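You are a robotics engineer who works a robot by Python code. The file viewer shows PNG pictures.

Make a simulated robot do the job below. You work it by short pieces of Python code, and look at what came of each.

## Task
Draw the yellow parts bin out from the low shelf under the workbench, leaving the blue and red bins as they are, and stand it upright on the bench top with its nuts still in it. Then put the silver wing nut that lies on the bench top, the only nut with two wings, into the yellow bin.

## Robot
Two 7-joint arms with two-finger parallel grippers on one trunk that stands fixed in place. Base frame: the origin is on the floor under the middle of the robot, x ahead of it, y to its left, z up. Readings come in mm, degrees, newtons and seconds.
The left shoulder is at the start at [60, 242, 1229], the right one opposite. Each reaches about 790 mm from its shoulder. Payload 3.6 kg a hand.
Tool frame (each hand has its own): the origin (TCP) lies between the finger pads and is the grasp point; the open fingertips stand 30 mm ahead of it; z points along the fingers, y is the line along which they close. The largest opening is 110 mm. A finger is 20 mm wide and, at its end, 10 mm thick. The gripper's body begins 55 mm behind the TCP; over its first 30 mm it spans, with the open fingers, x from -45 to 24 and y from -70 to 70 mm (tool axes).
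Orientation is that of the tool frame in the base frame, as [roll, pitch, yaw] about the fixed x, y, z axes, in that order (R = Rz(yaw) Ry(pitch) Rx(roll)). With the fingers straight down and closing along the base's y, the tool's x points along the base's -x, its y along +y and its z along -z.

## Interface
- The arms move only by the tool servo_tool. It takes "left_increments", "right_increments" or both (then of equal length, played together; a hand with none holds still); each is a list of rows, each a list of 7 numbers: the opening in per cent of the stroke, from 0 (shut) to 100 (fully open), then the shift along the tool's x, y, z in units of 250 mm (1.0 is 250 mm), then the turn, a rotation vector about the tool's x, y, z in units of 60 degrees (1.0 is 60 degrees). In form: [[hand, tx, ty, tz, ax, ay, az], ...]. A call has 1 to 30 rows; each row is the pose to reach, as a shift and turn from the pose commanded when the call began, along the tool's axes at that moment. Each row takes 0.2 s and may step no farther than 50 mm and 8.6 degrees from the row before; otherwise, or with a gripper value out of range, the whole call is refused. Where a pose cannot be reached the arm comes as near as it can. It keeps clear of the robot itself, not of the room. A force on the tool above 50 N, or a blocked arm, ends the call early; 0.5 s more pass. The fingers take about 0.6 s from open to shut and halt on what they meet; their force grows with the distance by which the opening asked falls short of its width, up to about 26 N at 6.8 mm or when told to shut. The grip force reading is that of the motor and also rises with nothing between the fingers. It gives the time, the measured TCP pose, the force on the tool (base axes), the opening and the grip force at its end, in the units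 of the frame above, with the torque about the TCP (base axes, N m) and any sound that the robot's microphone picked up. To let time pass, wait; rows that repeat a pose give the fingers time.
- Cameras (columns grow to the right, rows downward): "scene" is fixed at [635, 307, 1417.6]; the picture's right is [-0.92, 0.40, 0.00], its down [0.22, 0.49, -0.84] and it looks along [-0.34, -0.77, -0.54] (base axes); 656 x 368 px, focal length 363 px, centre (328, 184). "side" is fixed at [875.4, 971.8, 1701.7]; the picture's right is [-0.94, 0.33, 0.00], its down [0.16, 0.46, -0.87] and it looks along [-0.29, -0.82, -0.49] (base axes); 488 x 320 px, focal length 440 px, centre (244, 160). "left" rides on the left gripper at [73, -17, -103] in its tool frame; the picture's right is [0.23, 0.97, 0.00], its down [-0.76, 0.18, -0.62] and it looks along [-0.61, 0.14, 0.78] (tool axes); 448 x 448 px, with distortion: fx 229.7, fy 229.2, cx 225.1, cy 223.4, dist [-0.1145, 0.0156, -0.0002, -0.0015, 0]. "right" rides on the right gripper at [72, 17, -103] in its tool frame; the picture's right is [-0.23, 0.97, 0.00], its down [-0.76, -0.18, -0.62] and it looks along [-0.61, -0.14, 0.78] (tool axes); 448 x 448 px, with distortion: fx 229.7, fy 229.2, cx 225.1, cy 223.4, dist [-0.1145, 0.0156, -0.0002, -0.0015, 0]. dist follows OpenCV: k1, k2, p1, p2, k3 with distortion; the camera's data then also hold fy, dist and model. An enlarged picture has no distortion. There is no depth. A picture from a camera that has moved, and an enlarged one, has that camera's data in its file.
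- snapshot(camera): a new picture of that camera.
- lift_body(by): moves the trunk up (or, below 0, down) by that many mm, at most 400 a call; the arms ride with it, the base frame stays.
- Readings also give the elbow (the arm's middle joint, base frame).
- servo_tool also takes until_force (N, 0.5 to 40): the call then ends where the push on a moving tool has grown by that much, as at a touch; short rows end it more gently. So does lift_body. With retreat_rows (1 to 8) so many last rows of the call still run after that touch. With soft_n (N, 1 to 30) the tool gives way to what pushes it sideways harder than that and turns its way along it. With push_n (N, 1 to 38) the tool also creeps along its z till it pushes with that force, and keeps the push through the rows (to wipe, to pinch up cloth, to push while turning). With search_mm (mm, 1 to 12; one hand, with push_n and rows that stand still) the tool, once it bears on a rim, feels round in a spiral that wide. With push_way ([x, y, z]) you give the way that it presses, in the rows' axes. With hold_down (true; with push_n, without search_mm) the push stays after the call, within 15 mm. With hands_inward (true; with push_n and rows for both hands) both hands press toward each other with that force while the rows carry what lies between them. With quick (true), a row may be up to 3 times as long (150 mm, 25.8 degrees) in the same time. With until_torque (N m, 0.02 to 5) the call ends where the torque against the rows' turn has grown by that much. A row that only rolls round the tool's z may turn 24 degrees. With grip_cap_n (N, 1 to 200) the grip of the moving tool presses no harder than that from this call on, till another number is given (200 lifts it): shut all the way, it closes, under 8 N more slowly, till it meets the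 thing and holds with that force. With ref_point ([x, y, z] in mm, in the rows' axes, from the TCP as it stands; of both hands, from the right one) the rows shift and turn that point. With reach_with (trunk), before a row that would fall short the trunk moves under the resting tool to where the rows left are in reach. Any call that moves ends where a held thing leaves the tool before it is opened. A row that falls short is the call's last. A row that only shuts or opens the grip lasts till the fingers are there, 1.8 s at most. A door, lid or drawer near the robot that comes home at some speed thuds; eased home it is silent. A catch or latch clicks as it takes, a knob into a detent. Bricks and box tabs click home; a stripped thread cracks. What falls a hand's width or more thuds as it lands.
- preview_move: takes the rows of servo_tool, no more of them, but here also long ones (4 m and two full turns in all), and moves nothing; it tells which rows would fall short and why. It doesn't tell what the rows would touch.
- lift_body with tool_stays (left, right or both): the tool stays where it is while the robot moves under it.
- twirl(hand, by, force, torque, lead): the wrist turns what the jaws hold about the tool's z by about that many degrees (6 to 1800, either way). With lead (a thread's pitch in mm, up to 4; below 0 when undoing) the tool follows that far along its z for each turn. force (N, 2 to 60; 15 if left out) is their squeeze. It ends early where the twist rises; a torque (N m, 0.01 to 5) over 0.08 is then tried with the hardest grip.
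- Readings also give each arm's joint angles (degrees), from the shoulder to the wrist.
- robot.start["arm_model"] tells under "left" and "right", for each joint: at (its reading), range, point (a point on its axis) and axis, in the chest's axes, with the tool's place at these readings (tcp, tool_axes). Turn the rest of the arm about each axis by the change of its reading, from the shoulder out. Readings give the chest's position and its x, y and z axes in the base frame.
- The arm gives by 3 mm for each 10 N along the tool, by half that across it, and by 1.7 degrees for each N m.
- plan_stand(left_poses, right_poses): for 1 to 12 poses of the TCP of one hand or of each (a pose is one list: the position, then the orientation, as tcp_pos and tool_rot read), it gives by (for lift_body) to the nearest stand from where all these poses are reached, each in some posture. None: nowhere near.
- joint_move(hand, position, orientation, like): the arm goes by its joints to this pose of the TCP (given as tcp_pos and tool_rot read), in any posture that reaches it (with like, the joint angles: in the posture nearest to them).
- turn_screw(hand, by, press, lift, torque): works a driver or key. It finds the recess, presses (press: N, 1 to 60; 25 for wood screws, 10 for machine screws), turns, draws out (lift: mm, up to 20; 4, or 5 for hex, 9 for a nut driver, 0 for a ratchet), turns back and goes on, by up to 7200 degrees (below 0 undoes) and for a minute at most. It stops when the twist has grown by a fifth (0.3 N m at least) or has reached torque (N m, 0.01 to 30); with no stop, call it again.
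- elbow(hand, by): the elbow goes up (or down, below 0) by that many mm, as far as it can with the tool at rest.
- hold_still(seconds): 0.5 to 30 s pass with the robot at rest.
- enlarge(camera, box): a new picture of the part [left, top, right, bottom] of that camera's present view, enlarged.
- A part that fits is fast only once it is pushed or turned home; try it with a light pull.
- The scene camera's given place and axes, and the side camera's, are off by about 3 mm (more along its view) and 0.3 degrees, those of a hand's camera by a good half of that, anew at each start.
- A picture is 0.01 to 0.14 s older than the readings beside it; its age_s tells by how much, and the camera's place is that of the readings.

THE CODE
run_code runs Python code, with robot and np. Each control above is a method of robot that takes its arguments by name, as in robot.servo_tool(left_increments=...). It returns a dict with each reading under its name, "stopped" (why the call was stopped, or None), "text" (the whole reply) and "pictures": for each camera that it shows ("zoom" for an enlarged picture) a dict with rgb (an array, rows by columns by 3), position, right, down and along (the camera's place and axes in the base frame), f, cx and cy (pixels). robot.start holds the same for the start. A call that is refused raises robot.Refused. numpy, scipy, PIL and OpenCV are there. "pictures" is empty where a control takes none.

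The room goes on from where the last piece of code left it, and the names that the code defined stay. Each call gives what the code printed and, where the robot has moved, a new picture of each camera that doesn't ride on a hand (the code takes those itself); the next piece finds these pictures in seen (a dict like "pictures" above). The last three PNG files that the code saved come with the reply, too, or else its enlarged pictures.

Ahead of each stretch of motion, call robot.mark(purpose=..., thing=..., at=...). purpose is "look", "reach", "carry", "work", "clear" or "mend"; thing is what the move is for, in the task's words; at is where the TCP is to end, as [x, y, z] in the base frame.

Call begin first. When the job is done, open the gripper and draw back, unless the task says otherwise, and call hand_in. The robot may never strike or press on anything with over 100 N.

Request:
begin()

```text
The code runs in /workdir/runs/start0.
time_s: 0.0
left_tcp_pos: [347.8, -26.2, 1143.0]
left_tool_rot: [-180.0, 0.0, -179.9]
left_force: [0.0, -0.8, -0.3]
left_torque: [-0.03, 0.02, -0.02]
left_finger_gap: 110.2
left_gripper_force: 0.1
left_joint angles: [123.0, 8.8, -96.5, 106.3, 144.5, -97.3, 123.7]
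left_elbow: [341.7, 261.1, 1366.8]
right_tcp_pos: [272.0, -394.2, 1210.8]
right_tool_rot: [179.9, -0.1, -179.9]
right_force: [0.0, 0.7, 0.4]
right_torque: [0.02, -0.02, 0.0]
right_finger_gap: 110.0
right_gripper_force: 0.0
right_joint angles: [29.2, 142.4, -15.6, 128.8, 163.2, -87.4, 38.5]
right_elbow: [-7.2, -435.9, 1461.1]
trunk travel left (down, up): [-344.0, 419.0]
chest position: [40.9, 0.1, 1230.0]
chest axes: [[0.9938, 0.0004, -0.1112], [-0.0004, 1.0, 0.0002], [0.1112, -0.0001, 0.9938]]
at 0 s; pictures: scene, side
```

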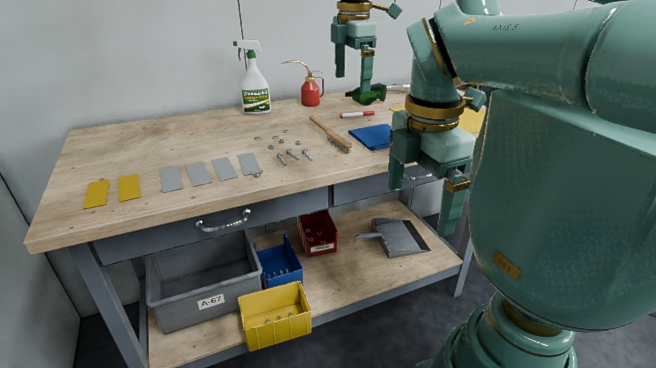

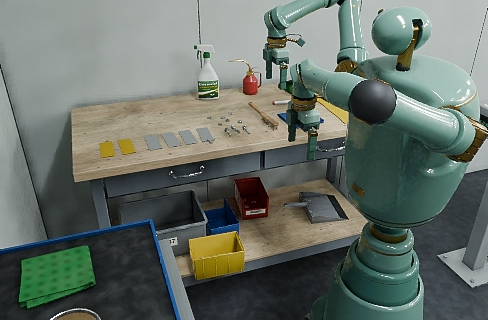

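```python
import numpy as np, cv2
from PIL import Image
print(robot.start.keys())
print(robot.start['arm_model'])
for k,v in robot.start['pictures'].items():
    print(k,{a:b for a,b in v.items() if a!='rgb'})
def save(p,name,s=1):
    im=Image.fromarray(np.asarray(p['rgb']).astype(np.uint8))
    if s!=1: im=im.resize((int(im.width*s),int(im.height*s)),Image.LANCZOS)
    im.save(name)
Z={}
Z['bin_scene']=robot.enlarge(camera='scene',box=[220,250,340,368])['pictures']['zoom']
Z['bin_side']=robot.enlarge(camera='side',box=[170,205,270,295])['pictures']['zoom']
Z['nuts_scene']=robot.enlarge(camera='scene',box=[230,115,330,190])['pictures']['zoom']
for k in Z:
    save(Z[k],k+'.png'); print(k,Z[k]['rgb'].shape,{a:b for a,b in Z[k].items() if a!='rgb'})
```

```text
dict_keys(['stopped', 'text', 'time_s', 'left_tcp_pos', 'left_tool_rot', 'left_force', 'left_torque', 'left_finger_gap', 'left_gripper_force', 'left_joint angles', 'left_elbow', 'right_tcp_pos', 'right_tool_rot', 'right_force', 'right_torque', 'right_finger_gap', 'right_gripper_force', 'right_joint angles', 'right_elbow', 'trunk travel left (down, up)', 'chest position', 'chest axes', 'pictures', 'arm_model'])
{'left': {'at': [122.97, 8.81, -96.46, 106.34, 144.46, -97.27, 123.69], 'range': [[-66.0, 170.0], [-23.0, 147.0], [-147.0, 147.0], [2.0, 144.0], [-164.0, 164.0], [-164.0, 164.0], [-172.0, 172.0]], 'point': [[19.5, 173.9, 0.2], [19.5, 241.9, 0.2], [97.1, 256.3, 50.5], [283.7, 261.1, 167.7], [303.6, 166.5, 167.7], [293.4, -26.5, 136.0], [299.6, -26.5, 81.3]], 'axis': [[0.0, -1.0, 0.0002], [-0.5445, 0.0002, 0.8388], [-0.8289, -0.1532, -0.538], [0.5266, 0.1109, -0.8429], [0.0519, 0.9854, 0.1622], [-0.7721, 0.4797, 0.4168], [-0.1114, -0.0001, 0.9938]], 'slides': [False, False, False, False, False, False, False],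 'tcp': [314.6, -26.5, -52.8], 'tool_axes': [[-0.9938, -0.0009, -0.1114], [-0.0009, 1.0, 0.0], [0.1114, 0.0001, -0.9938]]}, 'right': {'at': [29.2, 142.45, -15.63, 128.82, 163.17, -87.35, 38.52], 'range': [[-66.0, 170.0], [-23.0, 147.0], [-147.0, 147.0], [2.0, 144.0], [-164.0, 164.0], [-164.0, 164.0], [-172.0, 172.0]], 'point': [[19.5, -173.5, 0.3], [19.5, -241.5, 0.3], [-16.7, -298.5, 65.0], [-74.4, -437.8, 225.7], [22.1, -435.7, 230.9], [210.1, -393.5, 195.8], [216.2, -393.5, 141.1]], 'axis': [[0.0, -1.0, 0.0002], [-0.8728, -0.0001, -0.4881], [-0.387, -0.6093, 0.692], [-0.0513, 0.7636, 0.6437], [0.9599, 0.2155, -0.1792], [0.5917, -0.6777, -0.4365], [0.1113, -0.0007, -0.9938]], 'slides': [False, False, False, False, False, False, False], 'tcp': [231.3, -393.6, 7.0], 'tool_axes': [[-0.9938, -0.0002, -0.1113], [-0.0001, 1.0, -0.0007], [0.1113, -0.0007, -0.9938]]}}
scene {'position': array([ 635. ,  307. , 1417.6]), 'right': array([-0.9162,  0.4007,  0.    ]), 'down': array([ 0.2158,  0.4936, -0.8425]), 'along': array([-0.3376, -0.7719, -0.5387]), 'f': 363.4, 'cx': 328.0, 'cy': 184.0, 'age_s': 0.028}
right {'position': array([ 198.5, -378.8, 1315.8]), 'right': array([2.256e-01, 9.743e-01, 7.000e-04]), 'down': array([ 0.7626, -0.1771,  0.6221]), 'along': array([ 0.6062, -0.1397, -0.783 ]), 'f': 229.7, 'cx': 225.1, 'cy': 223.4, 'fy': 229.2, 'dist': array([-0.1145,  0.0156, -0.0002, -0.0015,  0.    ]), 'model': 'radial', 'age_s': 0.021}
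left {'position': array([ 275.5,  -44.8, 1245.5]), 'right': array([-2.296e-01,  9.733e-01,  6.000e-04]), 'down': array([0.7621, 0.1793, 0.6222]), 'along': array([ 0.6054,  0.1433, -0.7829]), 'f': 229.7, 'cx': 225.1, 'cy': 223.4, 'fy': 229.2, 'dist': array([-0.1145,  0.0156, -0.0002, -0.0015,  0.    ]), 'model': 'radial', 'age_s': 0.037}
side {'position': array([ 875.4,  971.8, 1701.7]), 'right': array([-0.9425,  0.3343,  0.    ]), 'down': array([ 0.1631,  0.4596, -0.873 ]), 'along': array([-0.2919, -0.8228, -0.4877]), 'f': 439.6, 'cx': 244.0, 'cy': 160.0, 'age_s': 0.04}
bin_scene (368, 656, 3) {'position': array([ 635. ,  307. , 1417.6]), 'right': array([-0.9162,  0.4007,  0.    ]), 'down': array([ 0.2158,  0.4936, -0.8425]), 'along': array([-0.3376, -0.7719, -0.5387]), 'f': 1133.5, 'cx': 477.7, 'cy': -205.8, 'age_s': 0.028}
bin_side (320, 488, 3) {'position': array([ 875.4,  971.8, 1701.7]), 'right': array([-0.9425,  0.3343,  0.    ]), 'down': array([ 0.1631,  0.4596, -0.873 ]), 'along': array([-0.2919, -0.8228, -0.4877]), 'f': 1563.0, 'cx': 329.3, 'cy': -160.0, 'age_s': 0.04}
nuts_scene (368, 656, 3) {'position': array([ 635. ,  307. , 1417.6]), 'right': array([-0.9162,  0.4007,  0.    ]), 'down': array([ 0.2158,  0.4936, -0.8425]), 'along': array([-0.3376, -0.7719, -0.5387]), 'f': 1783.3, 'cx': 563.5, 'cy': 338.6, 'age_s': 0.028}
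at 0 s; pictures: bin_scene.png, bin_side.png, nuts_scene.png
```

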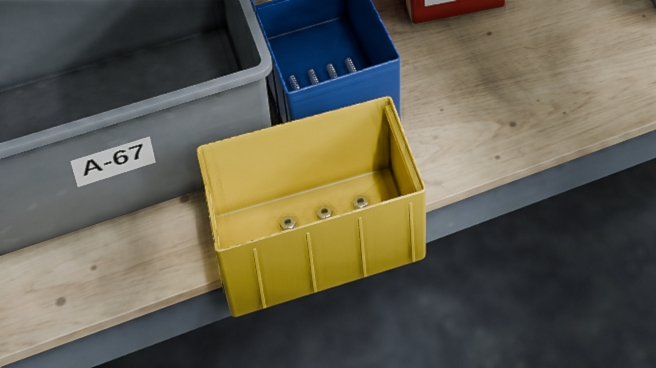

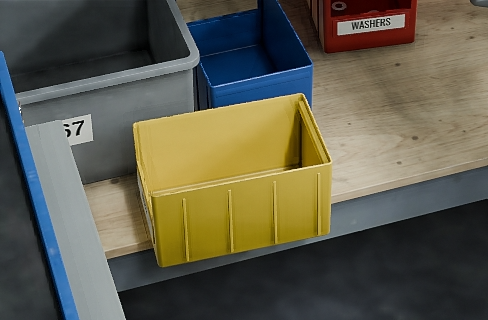

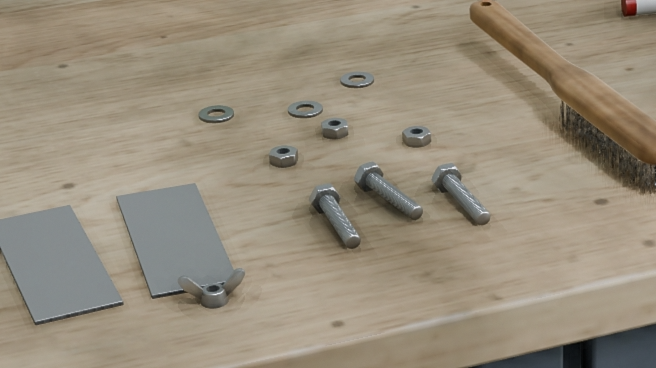

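```python
S=robot.start['pictures']
save(S['scene'],'scene.png',2); save(S['side'],'side.png',2.5)
im=np.hstack([S['left']['rgb'],S['right']['rgb']]); Image.fromarray(im.astype(np.uint8)).resize((1792,896),Image.LANCZOS).save('hands.png')
```

```text
at 0 s; pictures: scene.png, side.png, hands.png
```

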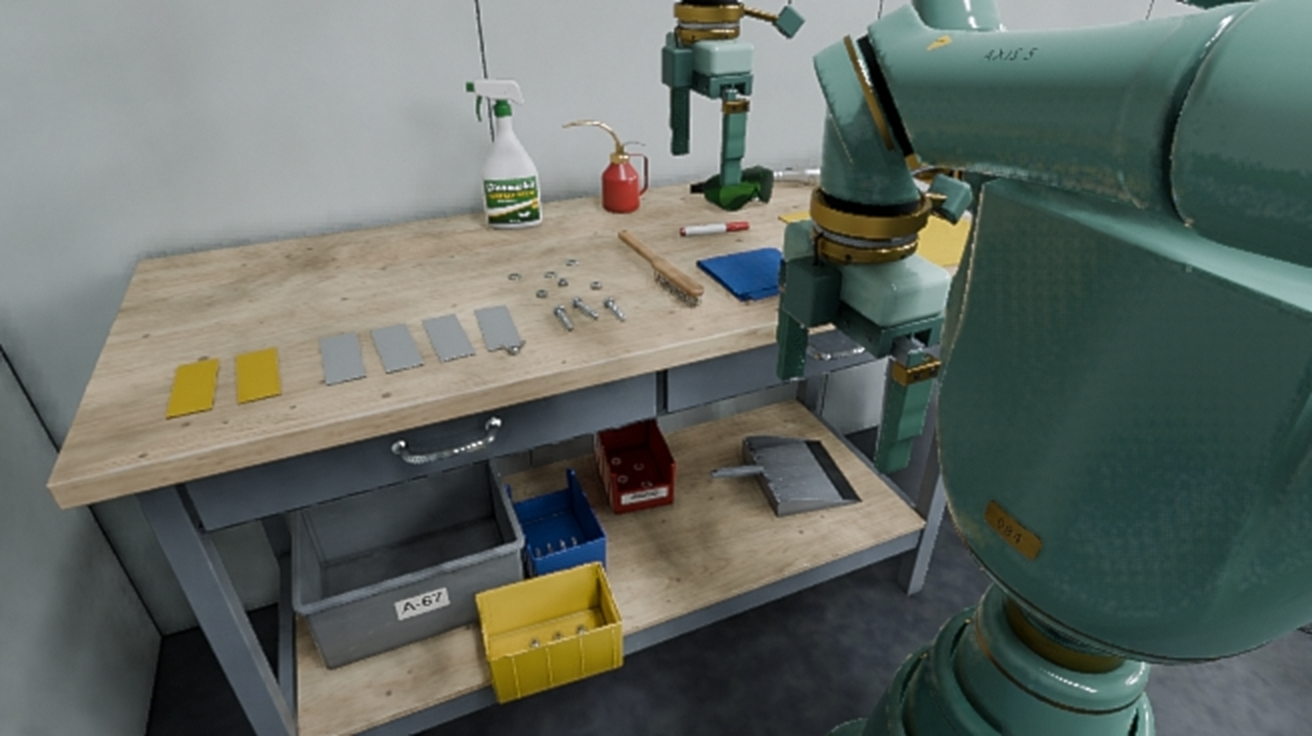

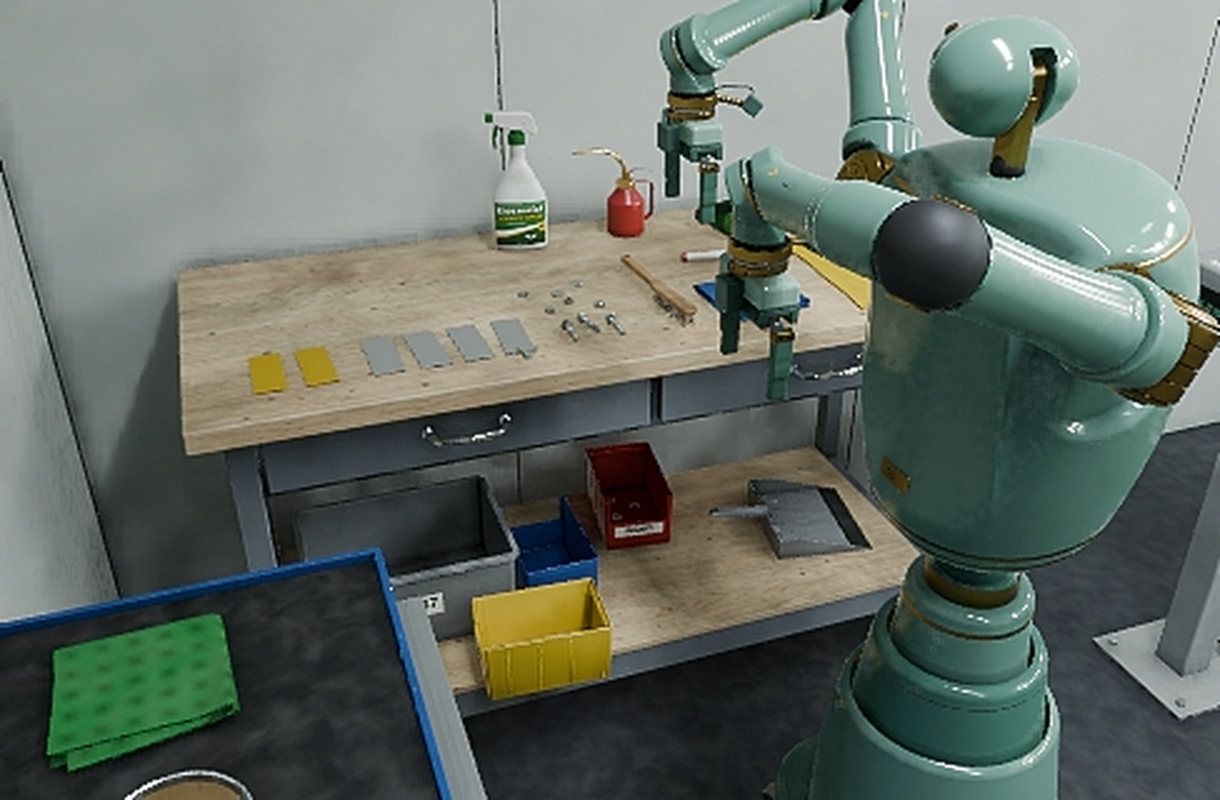

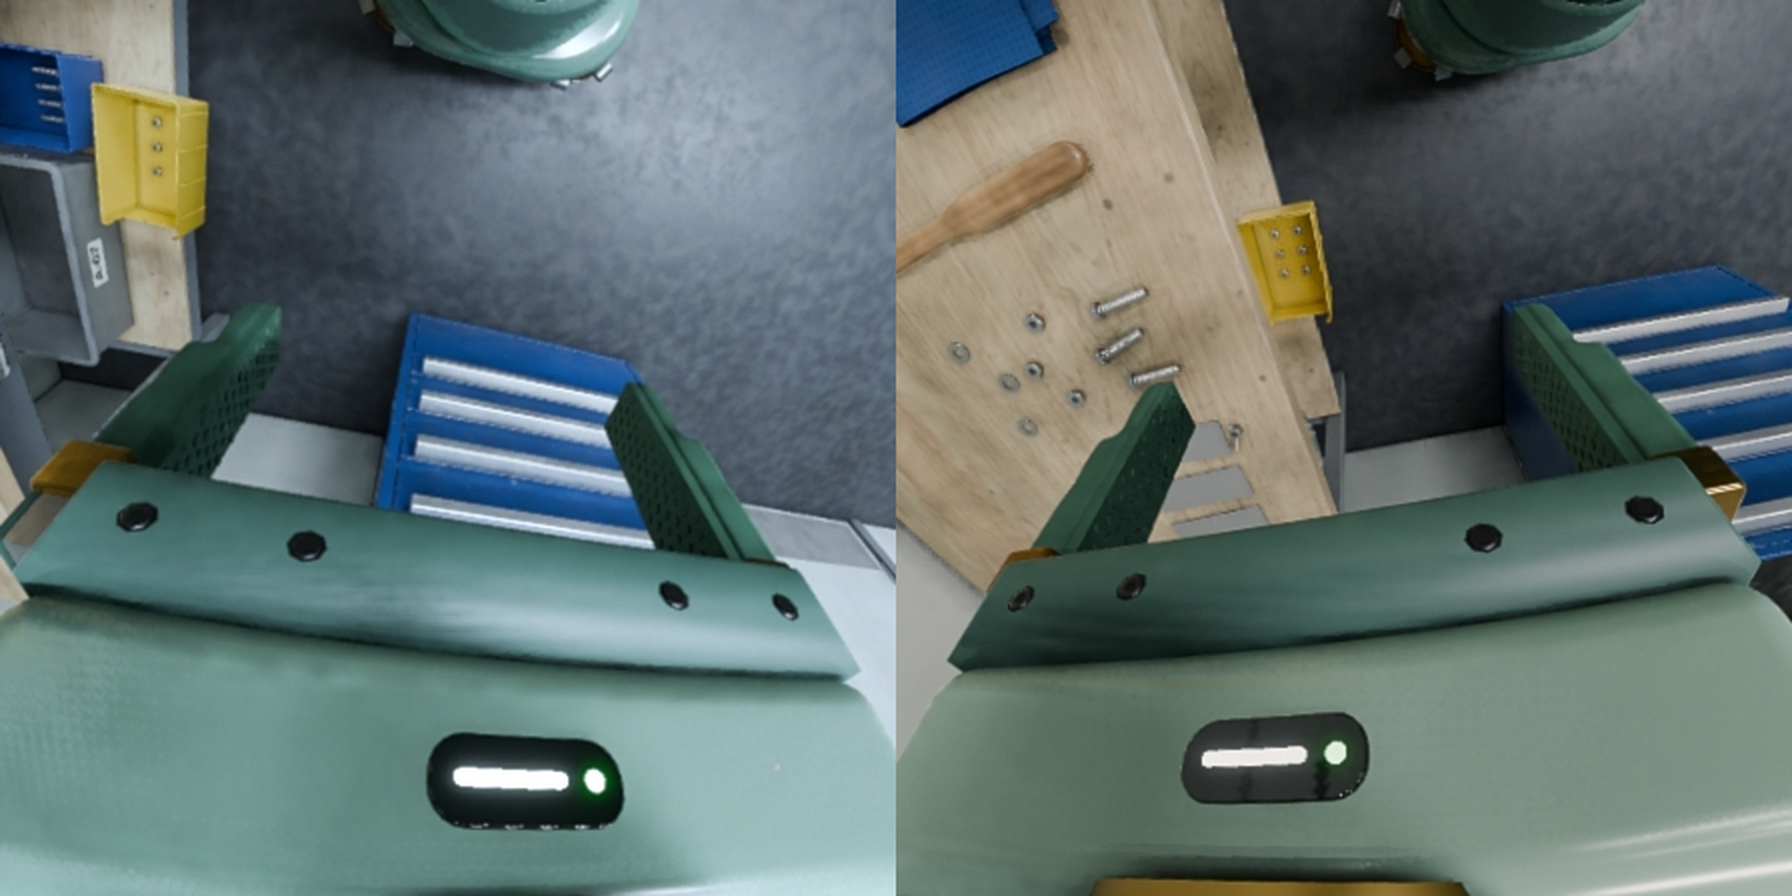

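```python
Z['bin_left']=robot.enlarge(camera='left',box=[20,25,130,135])['pictures']['zoom']
Z['bin_right']=robot.enlarge(camera='right',box=[155,90,235,170])['pictures']['zoom']
Z['wn_right']=robot.enlarge(camera='right',box=[130,180,205,255])['pictures']['zoom']
for k in ['bin_left','bin_right','wn_right']:
    save(Z[k],k+'.png',2); print(k,Z[k]['rgb'].shape,{a:b for a,b in Z[k].items() if a!='rgb'})
```

```text
bin_left (448, 448, 3) {'position': array([ 275.5,  -44.8, 1245.5]), 'right': array([-2.296e-01,  9.733e-01,  6.000e-04]), 'down': array([0.7621, 0.1793, 0.6222]), 'along': array([ 0.6054,  0.1433, -0.7829]), 'f': 689.2, 'cx': 743.6, 'cy': 723.4, 'age_s': 0.037}
bin_right (448, 448, 3) {'position': array([ 198.5, -378.8, 1315.8]), 'right': array([2.256e-01, 9.743e-01, 7.000e-04]), 'down': array([ 0.7626, -0.1771,  0.6221]), 'along': array([ 0.6062, -0.1397, -0.783 ]), 'f': 1185.1, 'cx': 386.7, 'cy': 725.7, 'age_s': 0.021}
wn_right (448, 448, 3) {'position': array([ 198.5, -378.8, 1315.8]), 'right': array([2.256e-01, 9.743e-01, 7.000e-04]), 'down': array([ 0.7626, -0.1771,  0.6221]), 'along': array([ 0.6062, -0.1397, -0.783 ]), 'f': 1335.3, 'cx': 564.9, 'cy': 259.2, 'age_s': 0.021}
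at 0 s; pictures: bin_left.png, bin_right.png, wn_right.png
```

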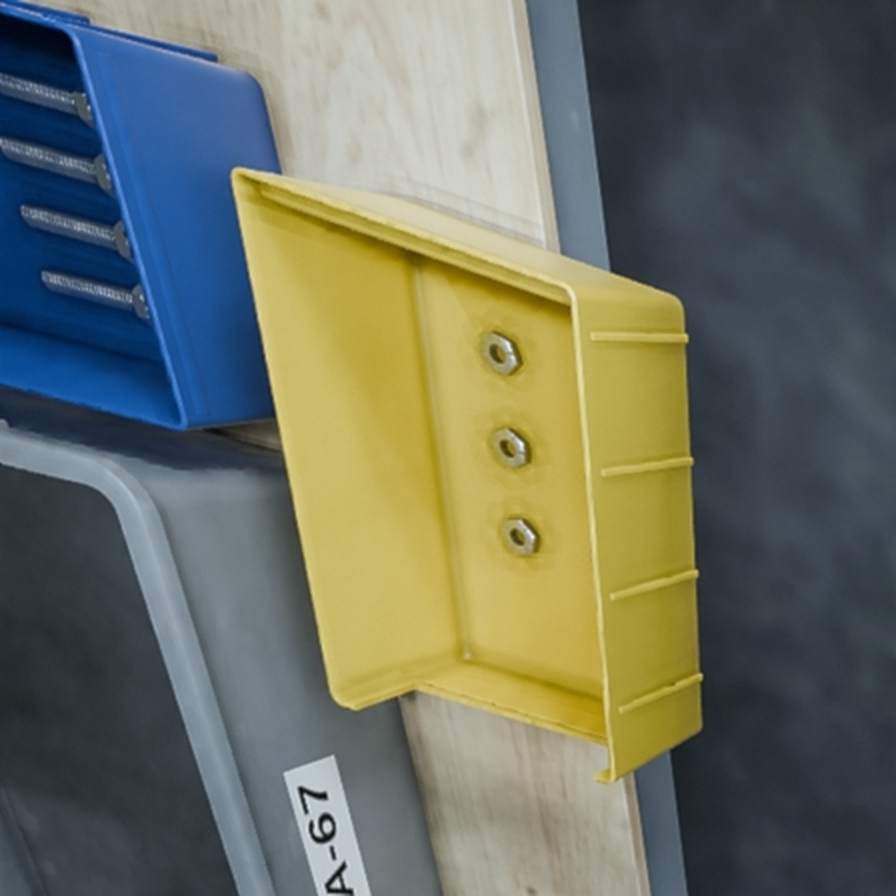

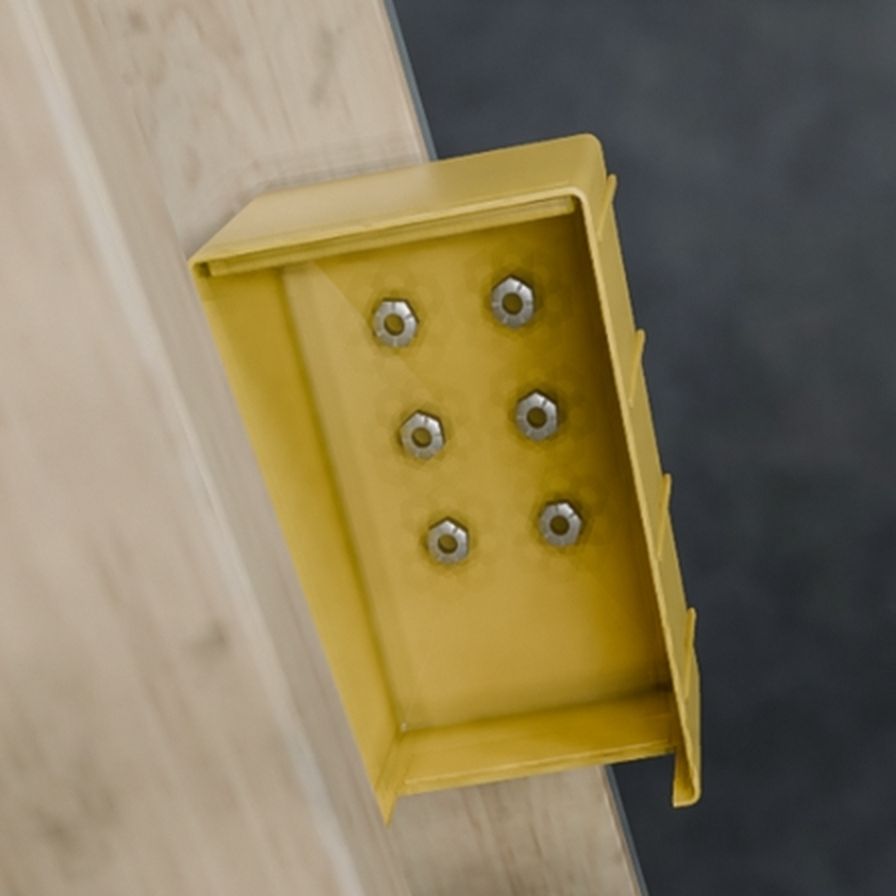

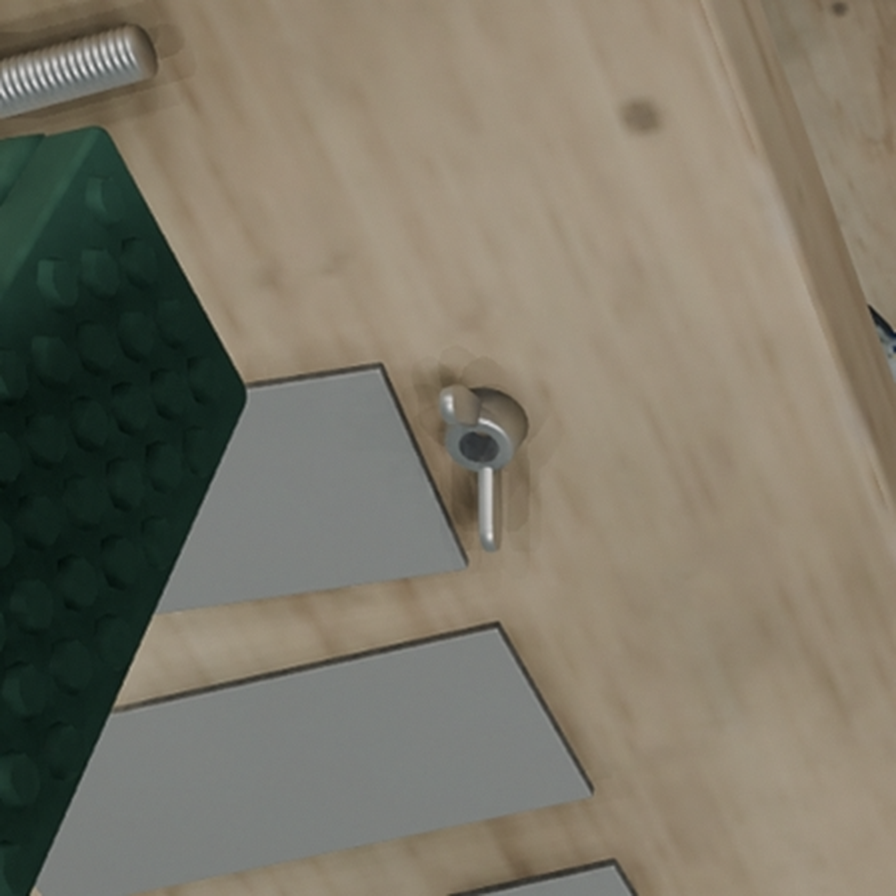

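```python
def ray(p,u,v):
    if 'dist' in p and p.get('dist') is not None and np.any(p['dist']):
        K=np.array([[p['f'],0,p['cx']],[0,p.get('fy',p['f']),p['cy']],[0,0,1]])
        x,y=cv2.undistortPoints(np.array([[[u,v]]],float),K,np.array(p['dist']))[0,0]
    else:
        x=(u-p['cx'])/p['f']; y=(v-p['cy'])/p.get('fy',p['f'])
    d=x*np.array(p['right'])+y*np.array(p['down'])+np.array(p['along'])
    return np.array(p['position'],float),d/np.linalg.norm(d)
def tri(obs):
    A=np.zeros((3,3));b=np.zeros(3);R=[]
    for p,u,v in obs:
        o,d=ray(p,u,v);M=np.eye(3)-np.outer(d,d);A+=M;b+=M@o;R.append((o,M))
    X=np.linalg.solve(A,b)
    return X.round(1),[round(float(np.linalg.norm(M@(X-o))),1) for o,M in R]
def onz(p,u,v,z):
    o,d=ray(p,u,v);return (o+d*(z-o[2])/d[2]).round(1)
def proj(p,X):
    X=np.asarray(X,float)-p['position']
    x,y,z=X@p['right'],X@p['down'],X@p['along']
    x/=z;y/=z
    if p.get('dist') is not None:
        k1,k2,p1,p2,k3=p['dist'];r=x*x+y*y;g=1+k1*r+k2*r*r
        x,y=x*g+2*p1*x*y+p2*(r+2*x*x),y*g+p1*(r+2*y*y)+2*p2*x*y
    return np.array([p['cx']+p['f']*x,p['cy']+p.get('fy',p['f'])*y])
a,b,c,d=Z['bin_scene'],Z['bin_side'],Z['bin_left'],Z['bin_right']
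print('A',tri([(a,424,189),(b,331,162),(c,286,143.5),(d,290.5,96)]))
print('B',tri([(a,389,98),(b,302,94),(c,117,85.5),(d,95.5,131)]))
print('C',tri([(a,198,147),(b,134,124),(c,169,351),(d,192.5,410)]))
print('D',tri([(a,217,251),(b,152,196),(c,306,390),(d,348.5,401)]))
print('Abot',tri([(a,425,257),(b,329,233),(c,341,149),(d,298.5,68.5)]))
print('Dbot',tri([(a,233,316),(b,160,267),(c,350.5,365)]))
print('nut1',tri([(a,361,202),(c,250,176.5),(d,197.5,161)]))
print('nut3',tri([(a,288,222),(c,260,268.5),(d,223.5,270.5)]))
n=Z['nuts_scene'];w=Z['wn_right']
print('wing top',tri([(n,213,288),(w,239.5,223)]))
print('plate c1',tri([(n,152,297),(w,233.5,282)]))
print('plate c2',tri([(n,123,303),(w,249.5,312)]))
print('plate c3',tri([(n,35,323),(w,296.5,396)]))
sc,sd=S['scene'],S['side']
print('bench corner top',tri([(sc,50/2,486/2),(sd,184/2.5,437/2.5)]))
print('bench corner bot',tri([(sc,62/2,508/2),(sd,187/2.5,456/2.5)]))
print('bench back',tri([(sc,138/2,260/2),(sd,179/2.5,271/2.5)]))
print('drawer mid bottom',tri([(sc,657/2,416/2),(sd,651/2.5,424/2.5)]))
print('drawer left bottom',tri([(sc,205/2,531/2),(sd,270/2.5,494/2.5)]))
print('handle r',tri([(sc,494/2,424/2),(sd,505/2.5,419/2.5)]))
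print('handle l',tri([(sc,398/2,447/2),(sd,428/2.5,433/2.5)]))
print('cart corner',tri([(S['left'],413/2,315/2),(S['right'],(1503-896)/2,302/2)]))
print('cart top corner',tri([(sd,380/2.5,549/2.5),(S['left'],370/2,510/2)]))
```

```text
A (array([ 355.2, -485.6,  360.4]), [5.1, 3.2, 1.9, 0.1])
B (array([ 345.6, -632.3,  358.3]), [7.2, 3.1, 4.1, 0.3])
C (array([ 574.2, -637.8,  366.1]), [3.5, 4.1, 6.9, 10.3])
D (array([ 587.5, -500.4,  361.2]), [5.9, 2.7, 2.0, 1.7])
Abot (array([ 357.2, -487.3,  237.8]), [5.9, 3.5, 2.3, 0.6])
Dbot (array([ 583.6, -500.2,  241.2]), [4.8, 2.2, 2.7])
nut1 (array([ 404.3, -589.6,  237.1]), [4.7, 4.4, 0.8])
nut3 (array([ 495.4, -595.4,  239.3]), [4.2, 3.9, 0.4])
wing top (array([ 471.5, -570.1,  898.7]), [3.6, 3.6])
plate c1 (array([ 503.6, -586.8,  891.6]), [3.9, 3.9])
plate c2 (array([ 520.2, -586.3,  891.9]), [3.8, 3.8])
plate c3 (array([ 569.6, -583.6,  892.7]), [4.0, 4.0])
bench corner top (array([ 999.3, -502.9,  886.1]), [1.5, 1.5])
bench corner bot (array([1000.9, -504.3,  853.3]), [1.7, 1.7])
bench back (array([  998.8, -1147.1,   888.8]), [2.8, 2.8])
drawer mid bottom (array([ 283.8, -492. ,  774.8]), [0.1, 0.1])
drawer left bottom (array([ 898. , -547.8,  736.2]), [1.9, 1.9])
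handle r (array([ 519.4, -529.2,  807.6]), [3.8, 3.8])
handle l (array([ 646.9, -528.3,  807.9]), [2.0, 2.0])
cart corner (array([794.8, -28.9, -11. ]), [5.5, 5.5])
cart top corner (array([746.8, -76.4, 877.5]), [59.0, 59.0])
at 0 s; pictures: none, as the robot has not moved
```

```python
def projN(p,X):
    X=X-p['position']
    x,y,z=X@p['right'],X@p['down'],X@p['along']
    x=x/z;y=y/z
    if p.get('dist') is not None:
        k1,k2,p1,p2,k3=p['dist'];r=x*x+y*y;g=1+k1*r+k2*r*r
        x,y=x*g+2*p1*x*y+p2*(r+2*x*x),y*g+p1*(r+2*y*y)+2*p2*x*y
    return p['cx']+p['f']*x,p['cy']+p.get('fy',p['f'])*y
def topview(p,z,x0,x1,y0,y1,s=1,grid=100):
    # picture: right = -x, down = +y
    xs=np.arange(x1,x0,-1/s);ys=np.arange(y0,y1,1/s)
    XX,YY=np.meshgrid(xs,ys)
    u,v=projN(p,np.stack([XX,YY,np.full_like(XX,z)],-1))
    im=cv2.remap(np.asarray(p['rgb']).astype(np.uint8),u.astype(np.float32),v.astype(np.float32),cv2.INTER_CUBIC)
    im=np.ascontiguousarray(im)
    if grid:
        for x in range(int(np.ceil(x0/grid)*grid),int(x1)+1,grid):
            c=int((x1-x)*s);cv2.line(im,(c,0),(c,im.shape[0]),(0,255,255),1);cv2.putText(im,str(x),(c+2,12),0,0.4,(255,0,0),1)
        for y in range(int(np.ceil(y0/grid)*grid),int(y1)+1,grid):
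            r=int((y-y0)*s);cv2.line(im,(0,r),(im.shape[1],r),(0,255,255),1);cv2.putText(im,str(y),(2,r-2),0,0.4,(255,0,0),1)
    return im
zs=robot.enlarge(camera='scene',box=[150,60,490,230])['pictures']['zoom']
Image.fromarray(topview(zs,889,-450,1020,-1200,-450,1)).save('top_scene.png')
Image.fromarray(topview(S['right'],889,-100,700,-1100,-400,1.3)).save('top_right.png')
save(zs,'zs.png',2)
for pose in ([470,-493,340,180,0,180],[470,-493,340,180,20,180],[470,-493,340,180,-20,180],[470,-493,340,180,35,180],[470,-493,340,180,-35,180]):
    r=robot.plan_stand(right_poses=[pose]);print(pose,r)
```

```text
[470, -493, 340, 180, 0, 180] {'stopped': None, 'text': 'by: -300.0', 'by': -300.0, 'pictures': {}}
[470, -493, 340, 180, 20, 180] {'stopped': None, 'text': 'by: -300.0', 'by': -300.0, 'pictures': {}}
[470, -493, 340, 180, -20, 180] {'stopped': None, 'text': 'by: None', 'by': None, 'pictures': {}}
[470, -493, 340, 180, 35, 180] {'stopped': None, 'text': 'by: -300.0', 'by': -300.0, 'pictures': {}}
[470, -493, 340, 180, -35, 180] {'stopped': None, 'text': 'by: None', 'by': None, 'pictures': {}}
at 0 s; pictures: scene, side, top_scene.png, top_right.png, zs.png
```

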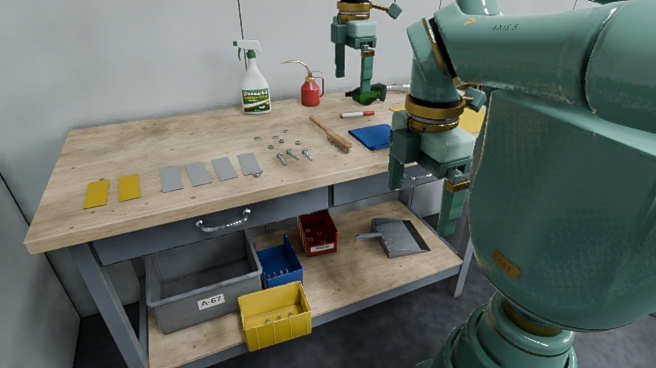

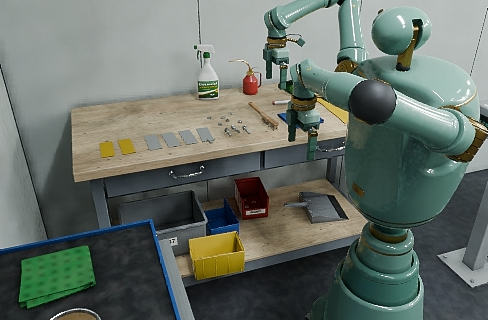

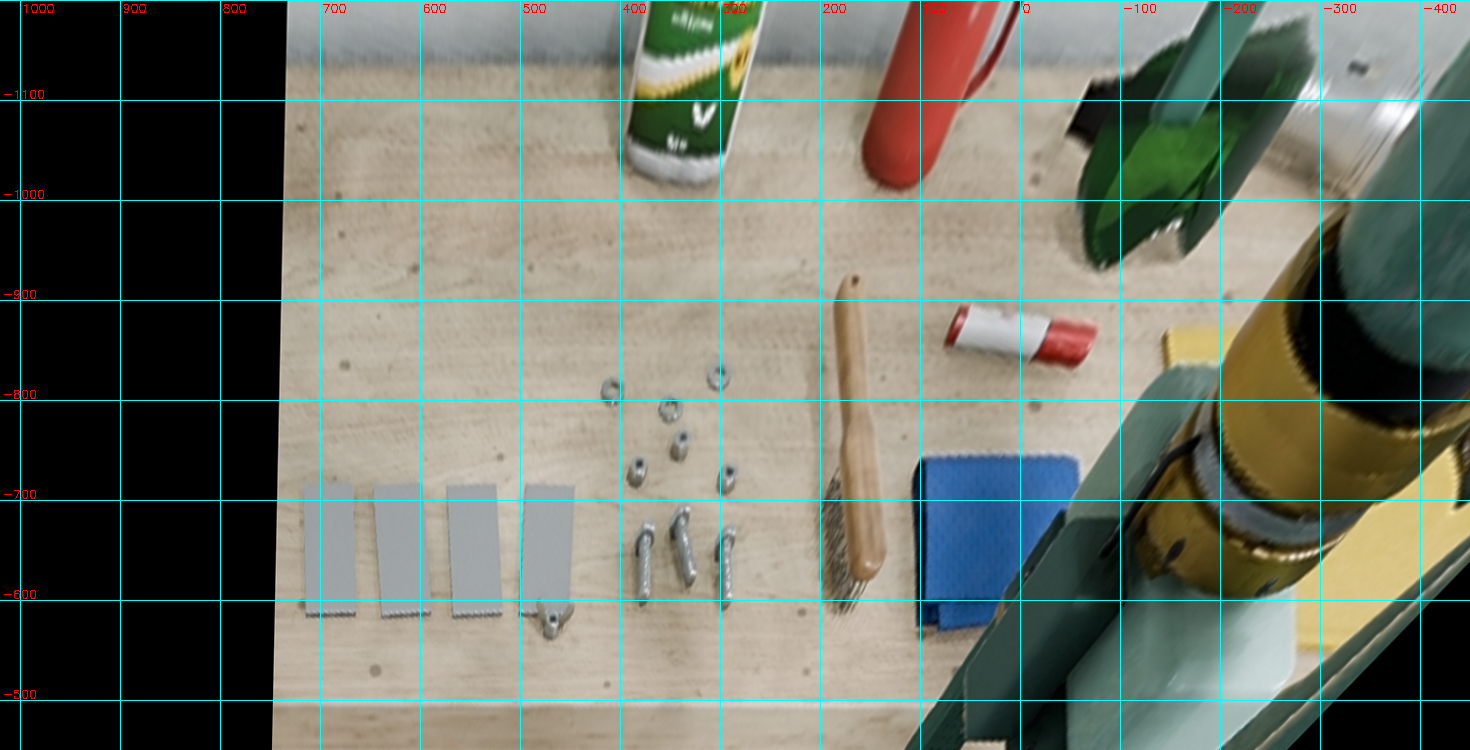

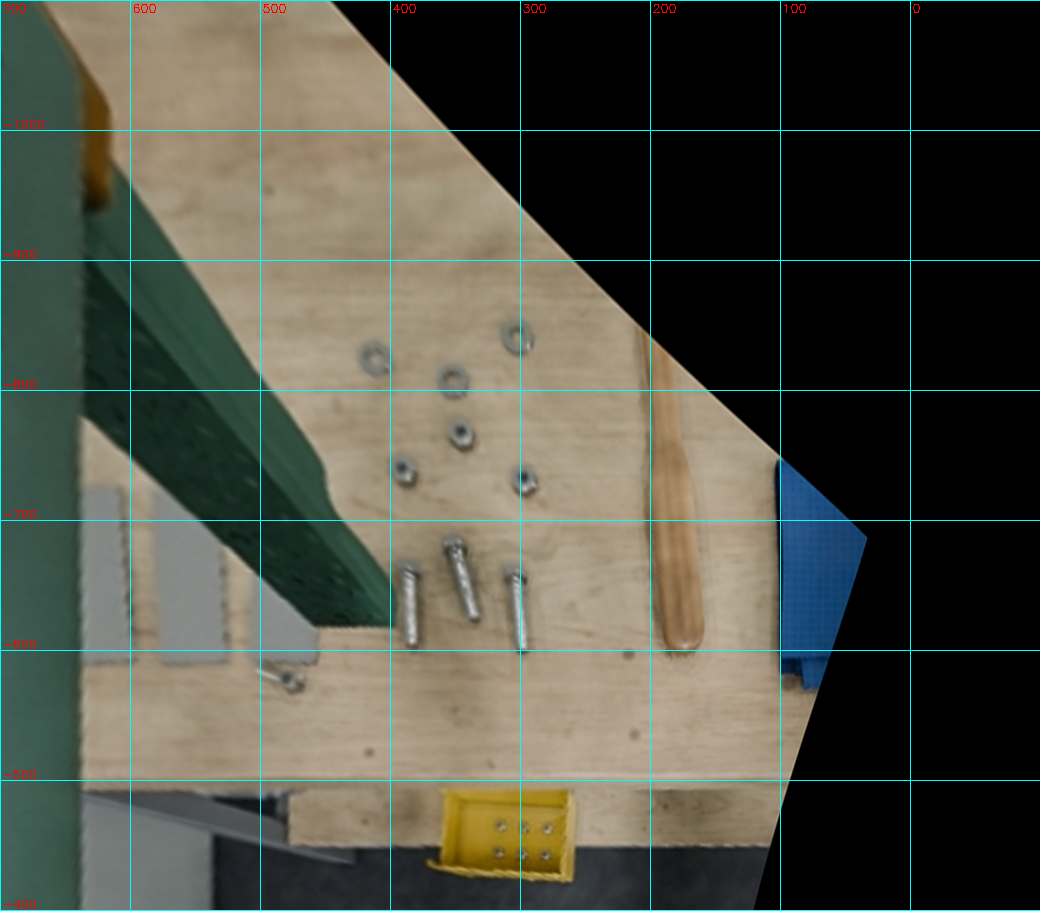

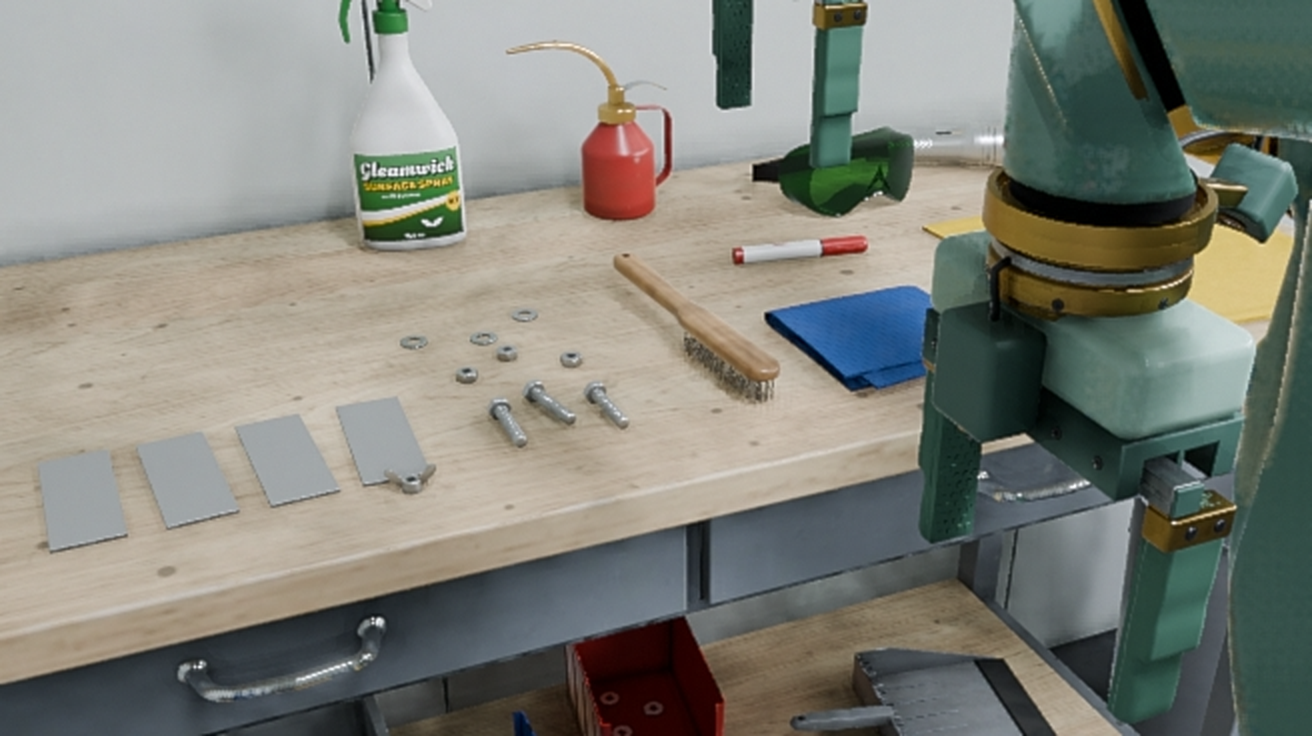

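```python
from scipy.spatial.transform import Rotation as Rot
import time
def RM(rpy): return Rot.from_euler('xyz',rpy,degrees=True).as_matrix()
def RPY(R): return Rot.from_matrix(R).as_euler('xyz',degrees=True)
def Rz(a): return Rot.from_euler('z',a,degrees=True).as_matrix()
def Ry(a): return Rot.from_euler('y',a,degrees=True).as_matrix()
def Rx(a): return Rot.from_euler('x',a,degrees=True).as_matrix()
R0=RM([180,0,180])
print(RM([180,20,180]).round(2))
def ps(p,R): return robot.plan_stand(right_poses=[[float(v) for v in list(p)+list(RPY(R))]])['by']
t=time.time()
for p in ([450,-650,995],[500,-700,995],[550,-740,995],[500,-800,995],[600,-800,995],[450,-810,995]):
    print(p,[ps(p,Ry(-t_)@R0) for t_ in (0,15,30,45,60)],[ps(p,Rx(-t_)@Rz(-90)@R0) for t_ in (15,30,45,60)],time.time()-t)
print(robot.preview_move(right_increments=[[100,-0.8,-0.4,3.4,0,0,0]]))
```

```text
[[-0.94  0.    0.34]
 [ 0.    1.    0.  ]
 [-0.34  0.   -0.94]]
[450, -650, 995] [-200.0, -100.0, -100.0, -100.0, 0.0] [-200.0, -100.0, 0.0, 0.0] 1.0232248306274414
[500, -700, 995] [None, None, -200.0, -200.0, -200.0] [-200.0, -200.0, -200.0, -200.0] 2.046351671218872
[550, -740, 995] [None, None, None, None, -200.0] [None, None, -200.0, -300.0] 3.1234800815582275
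[500, -800, 995] [None, None, None, None, None] [None, None, -200.0, -300.0] 4.158270359039307
[600, -800, 995] [None, None, None, None, None] [None, None, None, None] 5.256157636642456
[450, -810, 995] [None, None, None, None, None] [None, None, -200.0, -200.0] 6.272149324417114
{'stopped': None, 'text': 'right hand would fall short: row 1 (row 1: the arm is stretched; short by 251.0 mm and 0.0 degrees; the last pose is in reach with the trunk moved by -300.0 mm; with reach_with the robot looks for a place from which the rows are in reach)', 'right hand would fall short': 'row 1 (row 1: the arm is stretched; short by 251.0 mm and 0.0 degrees; the last pose is in reach with the trunk moved by -300.0 mm; with reach_with the robot looks for a place from which the rows are in reach)', 'pictures': {}}
at 0 s; pictures: scene, side
```

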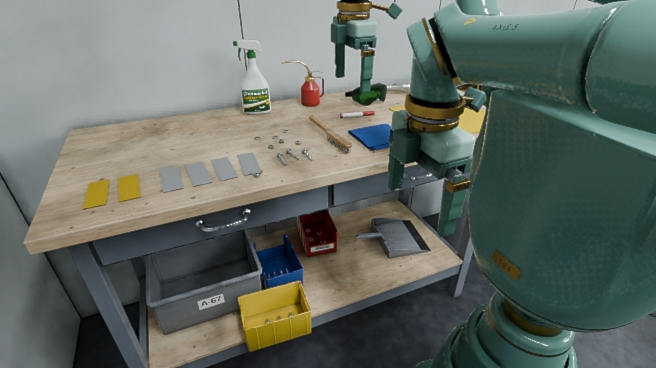

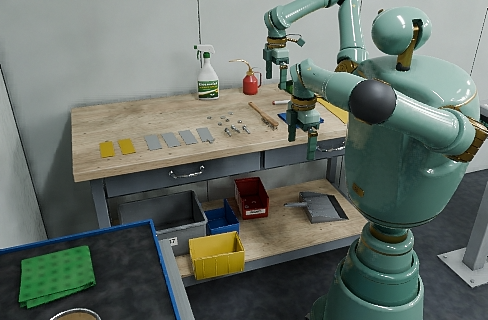

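```python
AM=robot.start['arm_model']
def fk(side,q,cp,ca,full=False):
    m=AM[side];R=np.eye(3);t=np.zeros(3);pts=[];axs=[]
    for i in range(7):
        p=np.array(m['point'][i]);a=np.array(m['axis'][i]);a=a/np.linalg.norm(a)
        pts.append(R@p+t);axs.append(R@a)
        Ri=Rot.from_rotvec(a*np.radians(q[i]-m['at'][i])).as_matrix()
        t=R@(p-Ri@p)+t;R=R@Ri
    C=np.array(ca).T
    P=C@(R@np.array(m['tcp'])+t)+cp
    Rt=C@R@np.array(m['tool_axes']).T
    if full: return P,Rt,np.array(pts)@C.T+cp,np.array(axs)@C.T
    return P,Rt
st=robot.start
P,Rt,pts,axs=fk('right',st['right_joint angles'],np.array(st['chest position']),st['chest axes'],True)
print(P,RPY(Rt),pts.round())
Lw=np.linalg.norm(P-pts[5]);print('Lw',Lw)
# boundaries of each stand
def bound(by,o,dv,lo,hi):
    # wrist at o+dv*s, tool along dv
    dv=np.array(dv,float);dv/=np.linalg.norm(dv)
    y=np.cross(dv,[1,0.01,0]) if abs(dv[0])<0.8 else np.cross(dv,[0,0,1]);y/=np.linalg.norm(y)
    R=np.stack([np.cross(y,dv),y,dv],1)
    for i in range(8):
        s=(lo+hi)/2;r=ps(o+dv*(s+Lw),R)
        if r is not None and r>=by: lo=s
        else: hi=s
    return o+dv*lo
from scipy.optimize import least_squares
for by in (0,-100,-200,-300):
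    o=np.array([60.,-242,1229+by]);B=[]
    for dv in ([1,0,-0.2],[0.5,-0.3,-1],[0,-1,-0.4],[-0.5,-0.6,-0.8],[0.7,-0.7,-0.2]):
        B.append(bound(by,o,dv,420,780))
    B=np.array(B)
    f=least_squares(lambda x:np.linalg.norm(B-np.array([x[0],-242,x[1]]),axis=1)-x[2],[60,1229+by,600])
    print(by,f.x.round(),f.fun.round(),np.linalg.norm(B-o,axis=1).round())
```

```text
[ 271.75994074 -393.30624298 1211.20106803] [ 1.79992323e+02 -1.06354847e-03 -1.79901802e+02] [[  60. -173. 1228.]
 [  60. -241. 1228.]
 [  32. -298. 1296.]
 [  -8. -438. 1462.]
 [  89. -436. 1457.]
 [ 272. -393. 1401.]
 [ 272. -393. 1346.]]
Lw 189.98692133488743
0 [  60. 1229.  486.] [-0. -0. -0. -0. -0.] [486. 486. 486. 486. 486.]
-100 [  93. 1126.  486.] [-0.  0.  0. -0. -0.] [518. 502. 486. 472. 509.]
-200 [ 134. 1023.  486.] [ 1. -0. -0.  1. -0.] [561. 518. 482. 452. 535.]
-300 [182. 921. 572.] [ 0.  0.  1. -0. -1.] [693. 621. 562. 511. 651.]
at 0 s; pictures: scene, side
```

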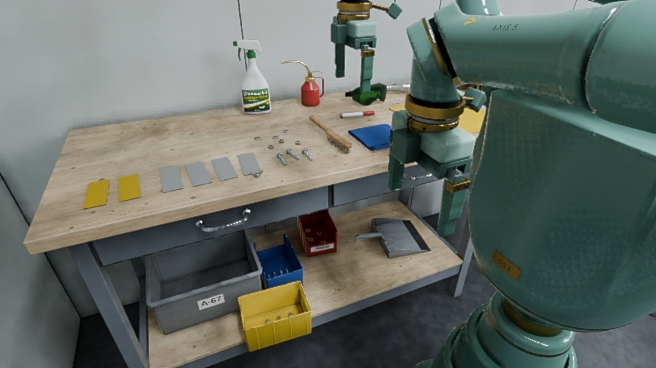

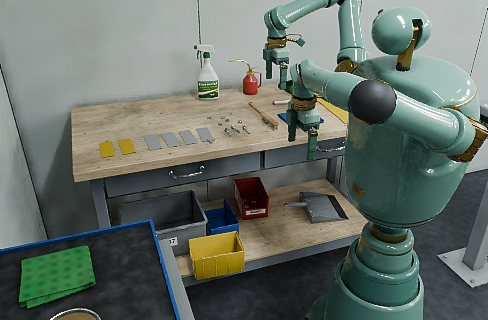

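```python
cur=dict(robot.start)
def rows_for(P0,R0_,poses,grips):
    out=[]
    for (P,R),g in zip(poses,grips):
        t=R0_.T@(np.asarray(P,float)-P0)/250
        a=np.degrees(Rot.from_matrix(R0_.T@R).as_rotvec())/60
        out.append([float(g)]+[float(v) for v in t]+[float(v) for v in a])
    return out
P0=np.array(cur['right_tcp_pos']);Rc=RM(cur['right_tool_rot'])
sh=np.array([60.3,-241.5,1228.])
RA=Ry(-45)@R0
dv=np.array([298,-495,60.]);dv/=np.linalg.norm(dv)
for D in (560,575,585,590,595,600,610):
    P=sh+dv*D+RA[:,2]*190
    print(D,robot.preview_move(right_increments=rows_for(P0,Rc,[(P,RA)],[50]))['text'])
Z['g1']=robot.enlarge(camera='scene',box=[385,90,485,240])['pictures']['zoom']
Z['g2']=robot.enlarge(camera='scene',box=[315,0,415,100])['pictures']['zoom']
Z['sh']=robot.enlarge(camera='side',box=[150,165,290,290])['pictures']['zoom']
for k in ('g1','g2','sh'): save(Z[k],k+'.png',2)
```

```text
560 every row is in reach
575 every row is in reach
585 every row is in reach
590 every row is in reach
595 every row is in reach
600 every row is in reach
610 right hand would fall short: row 1 (row 1: the arm is stretched; short by 7.0 mm and 1.0 degrees; no clear posture reaches the last pose from here; it does with the tool turned by [-21.0, 0.0, -21.0] degrees about the base axes; with reach_with the robot looks for a place from which the rows are in reach)
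at 0 s; pictures: scene, side, g1.png, g2.png, sh.png
```

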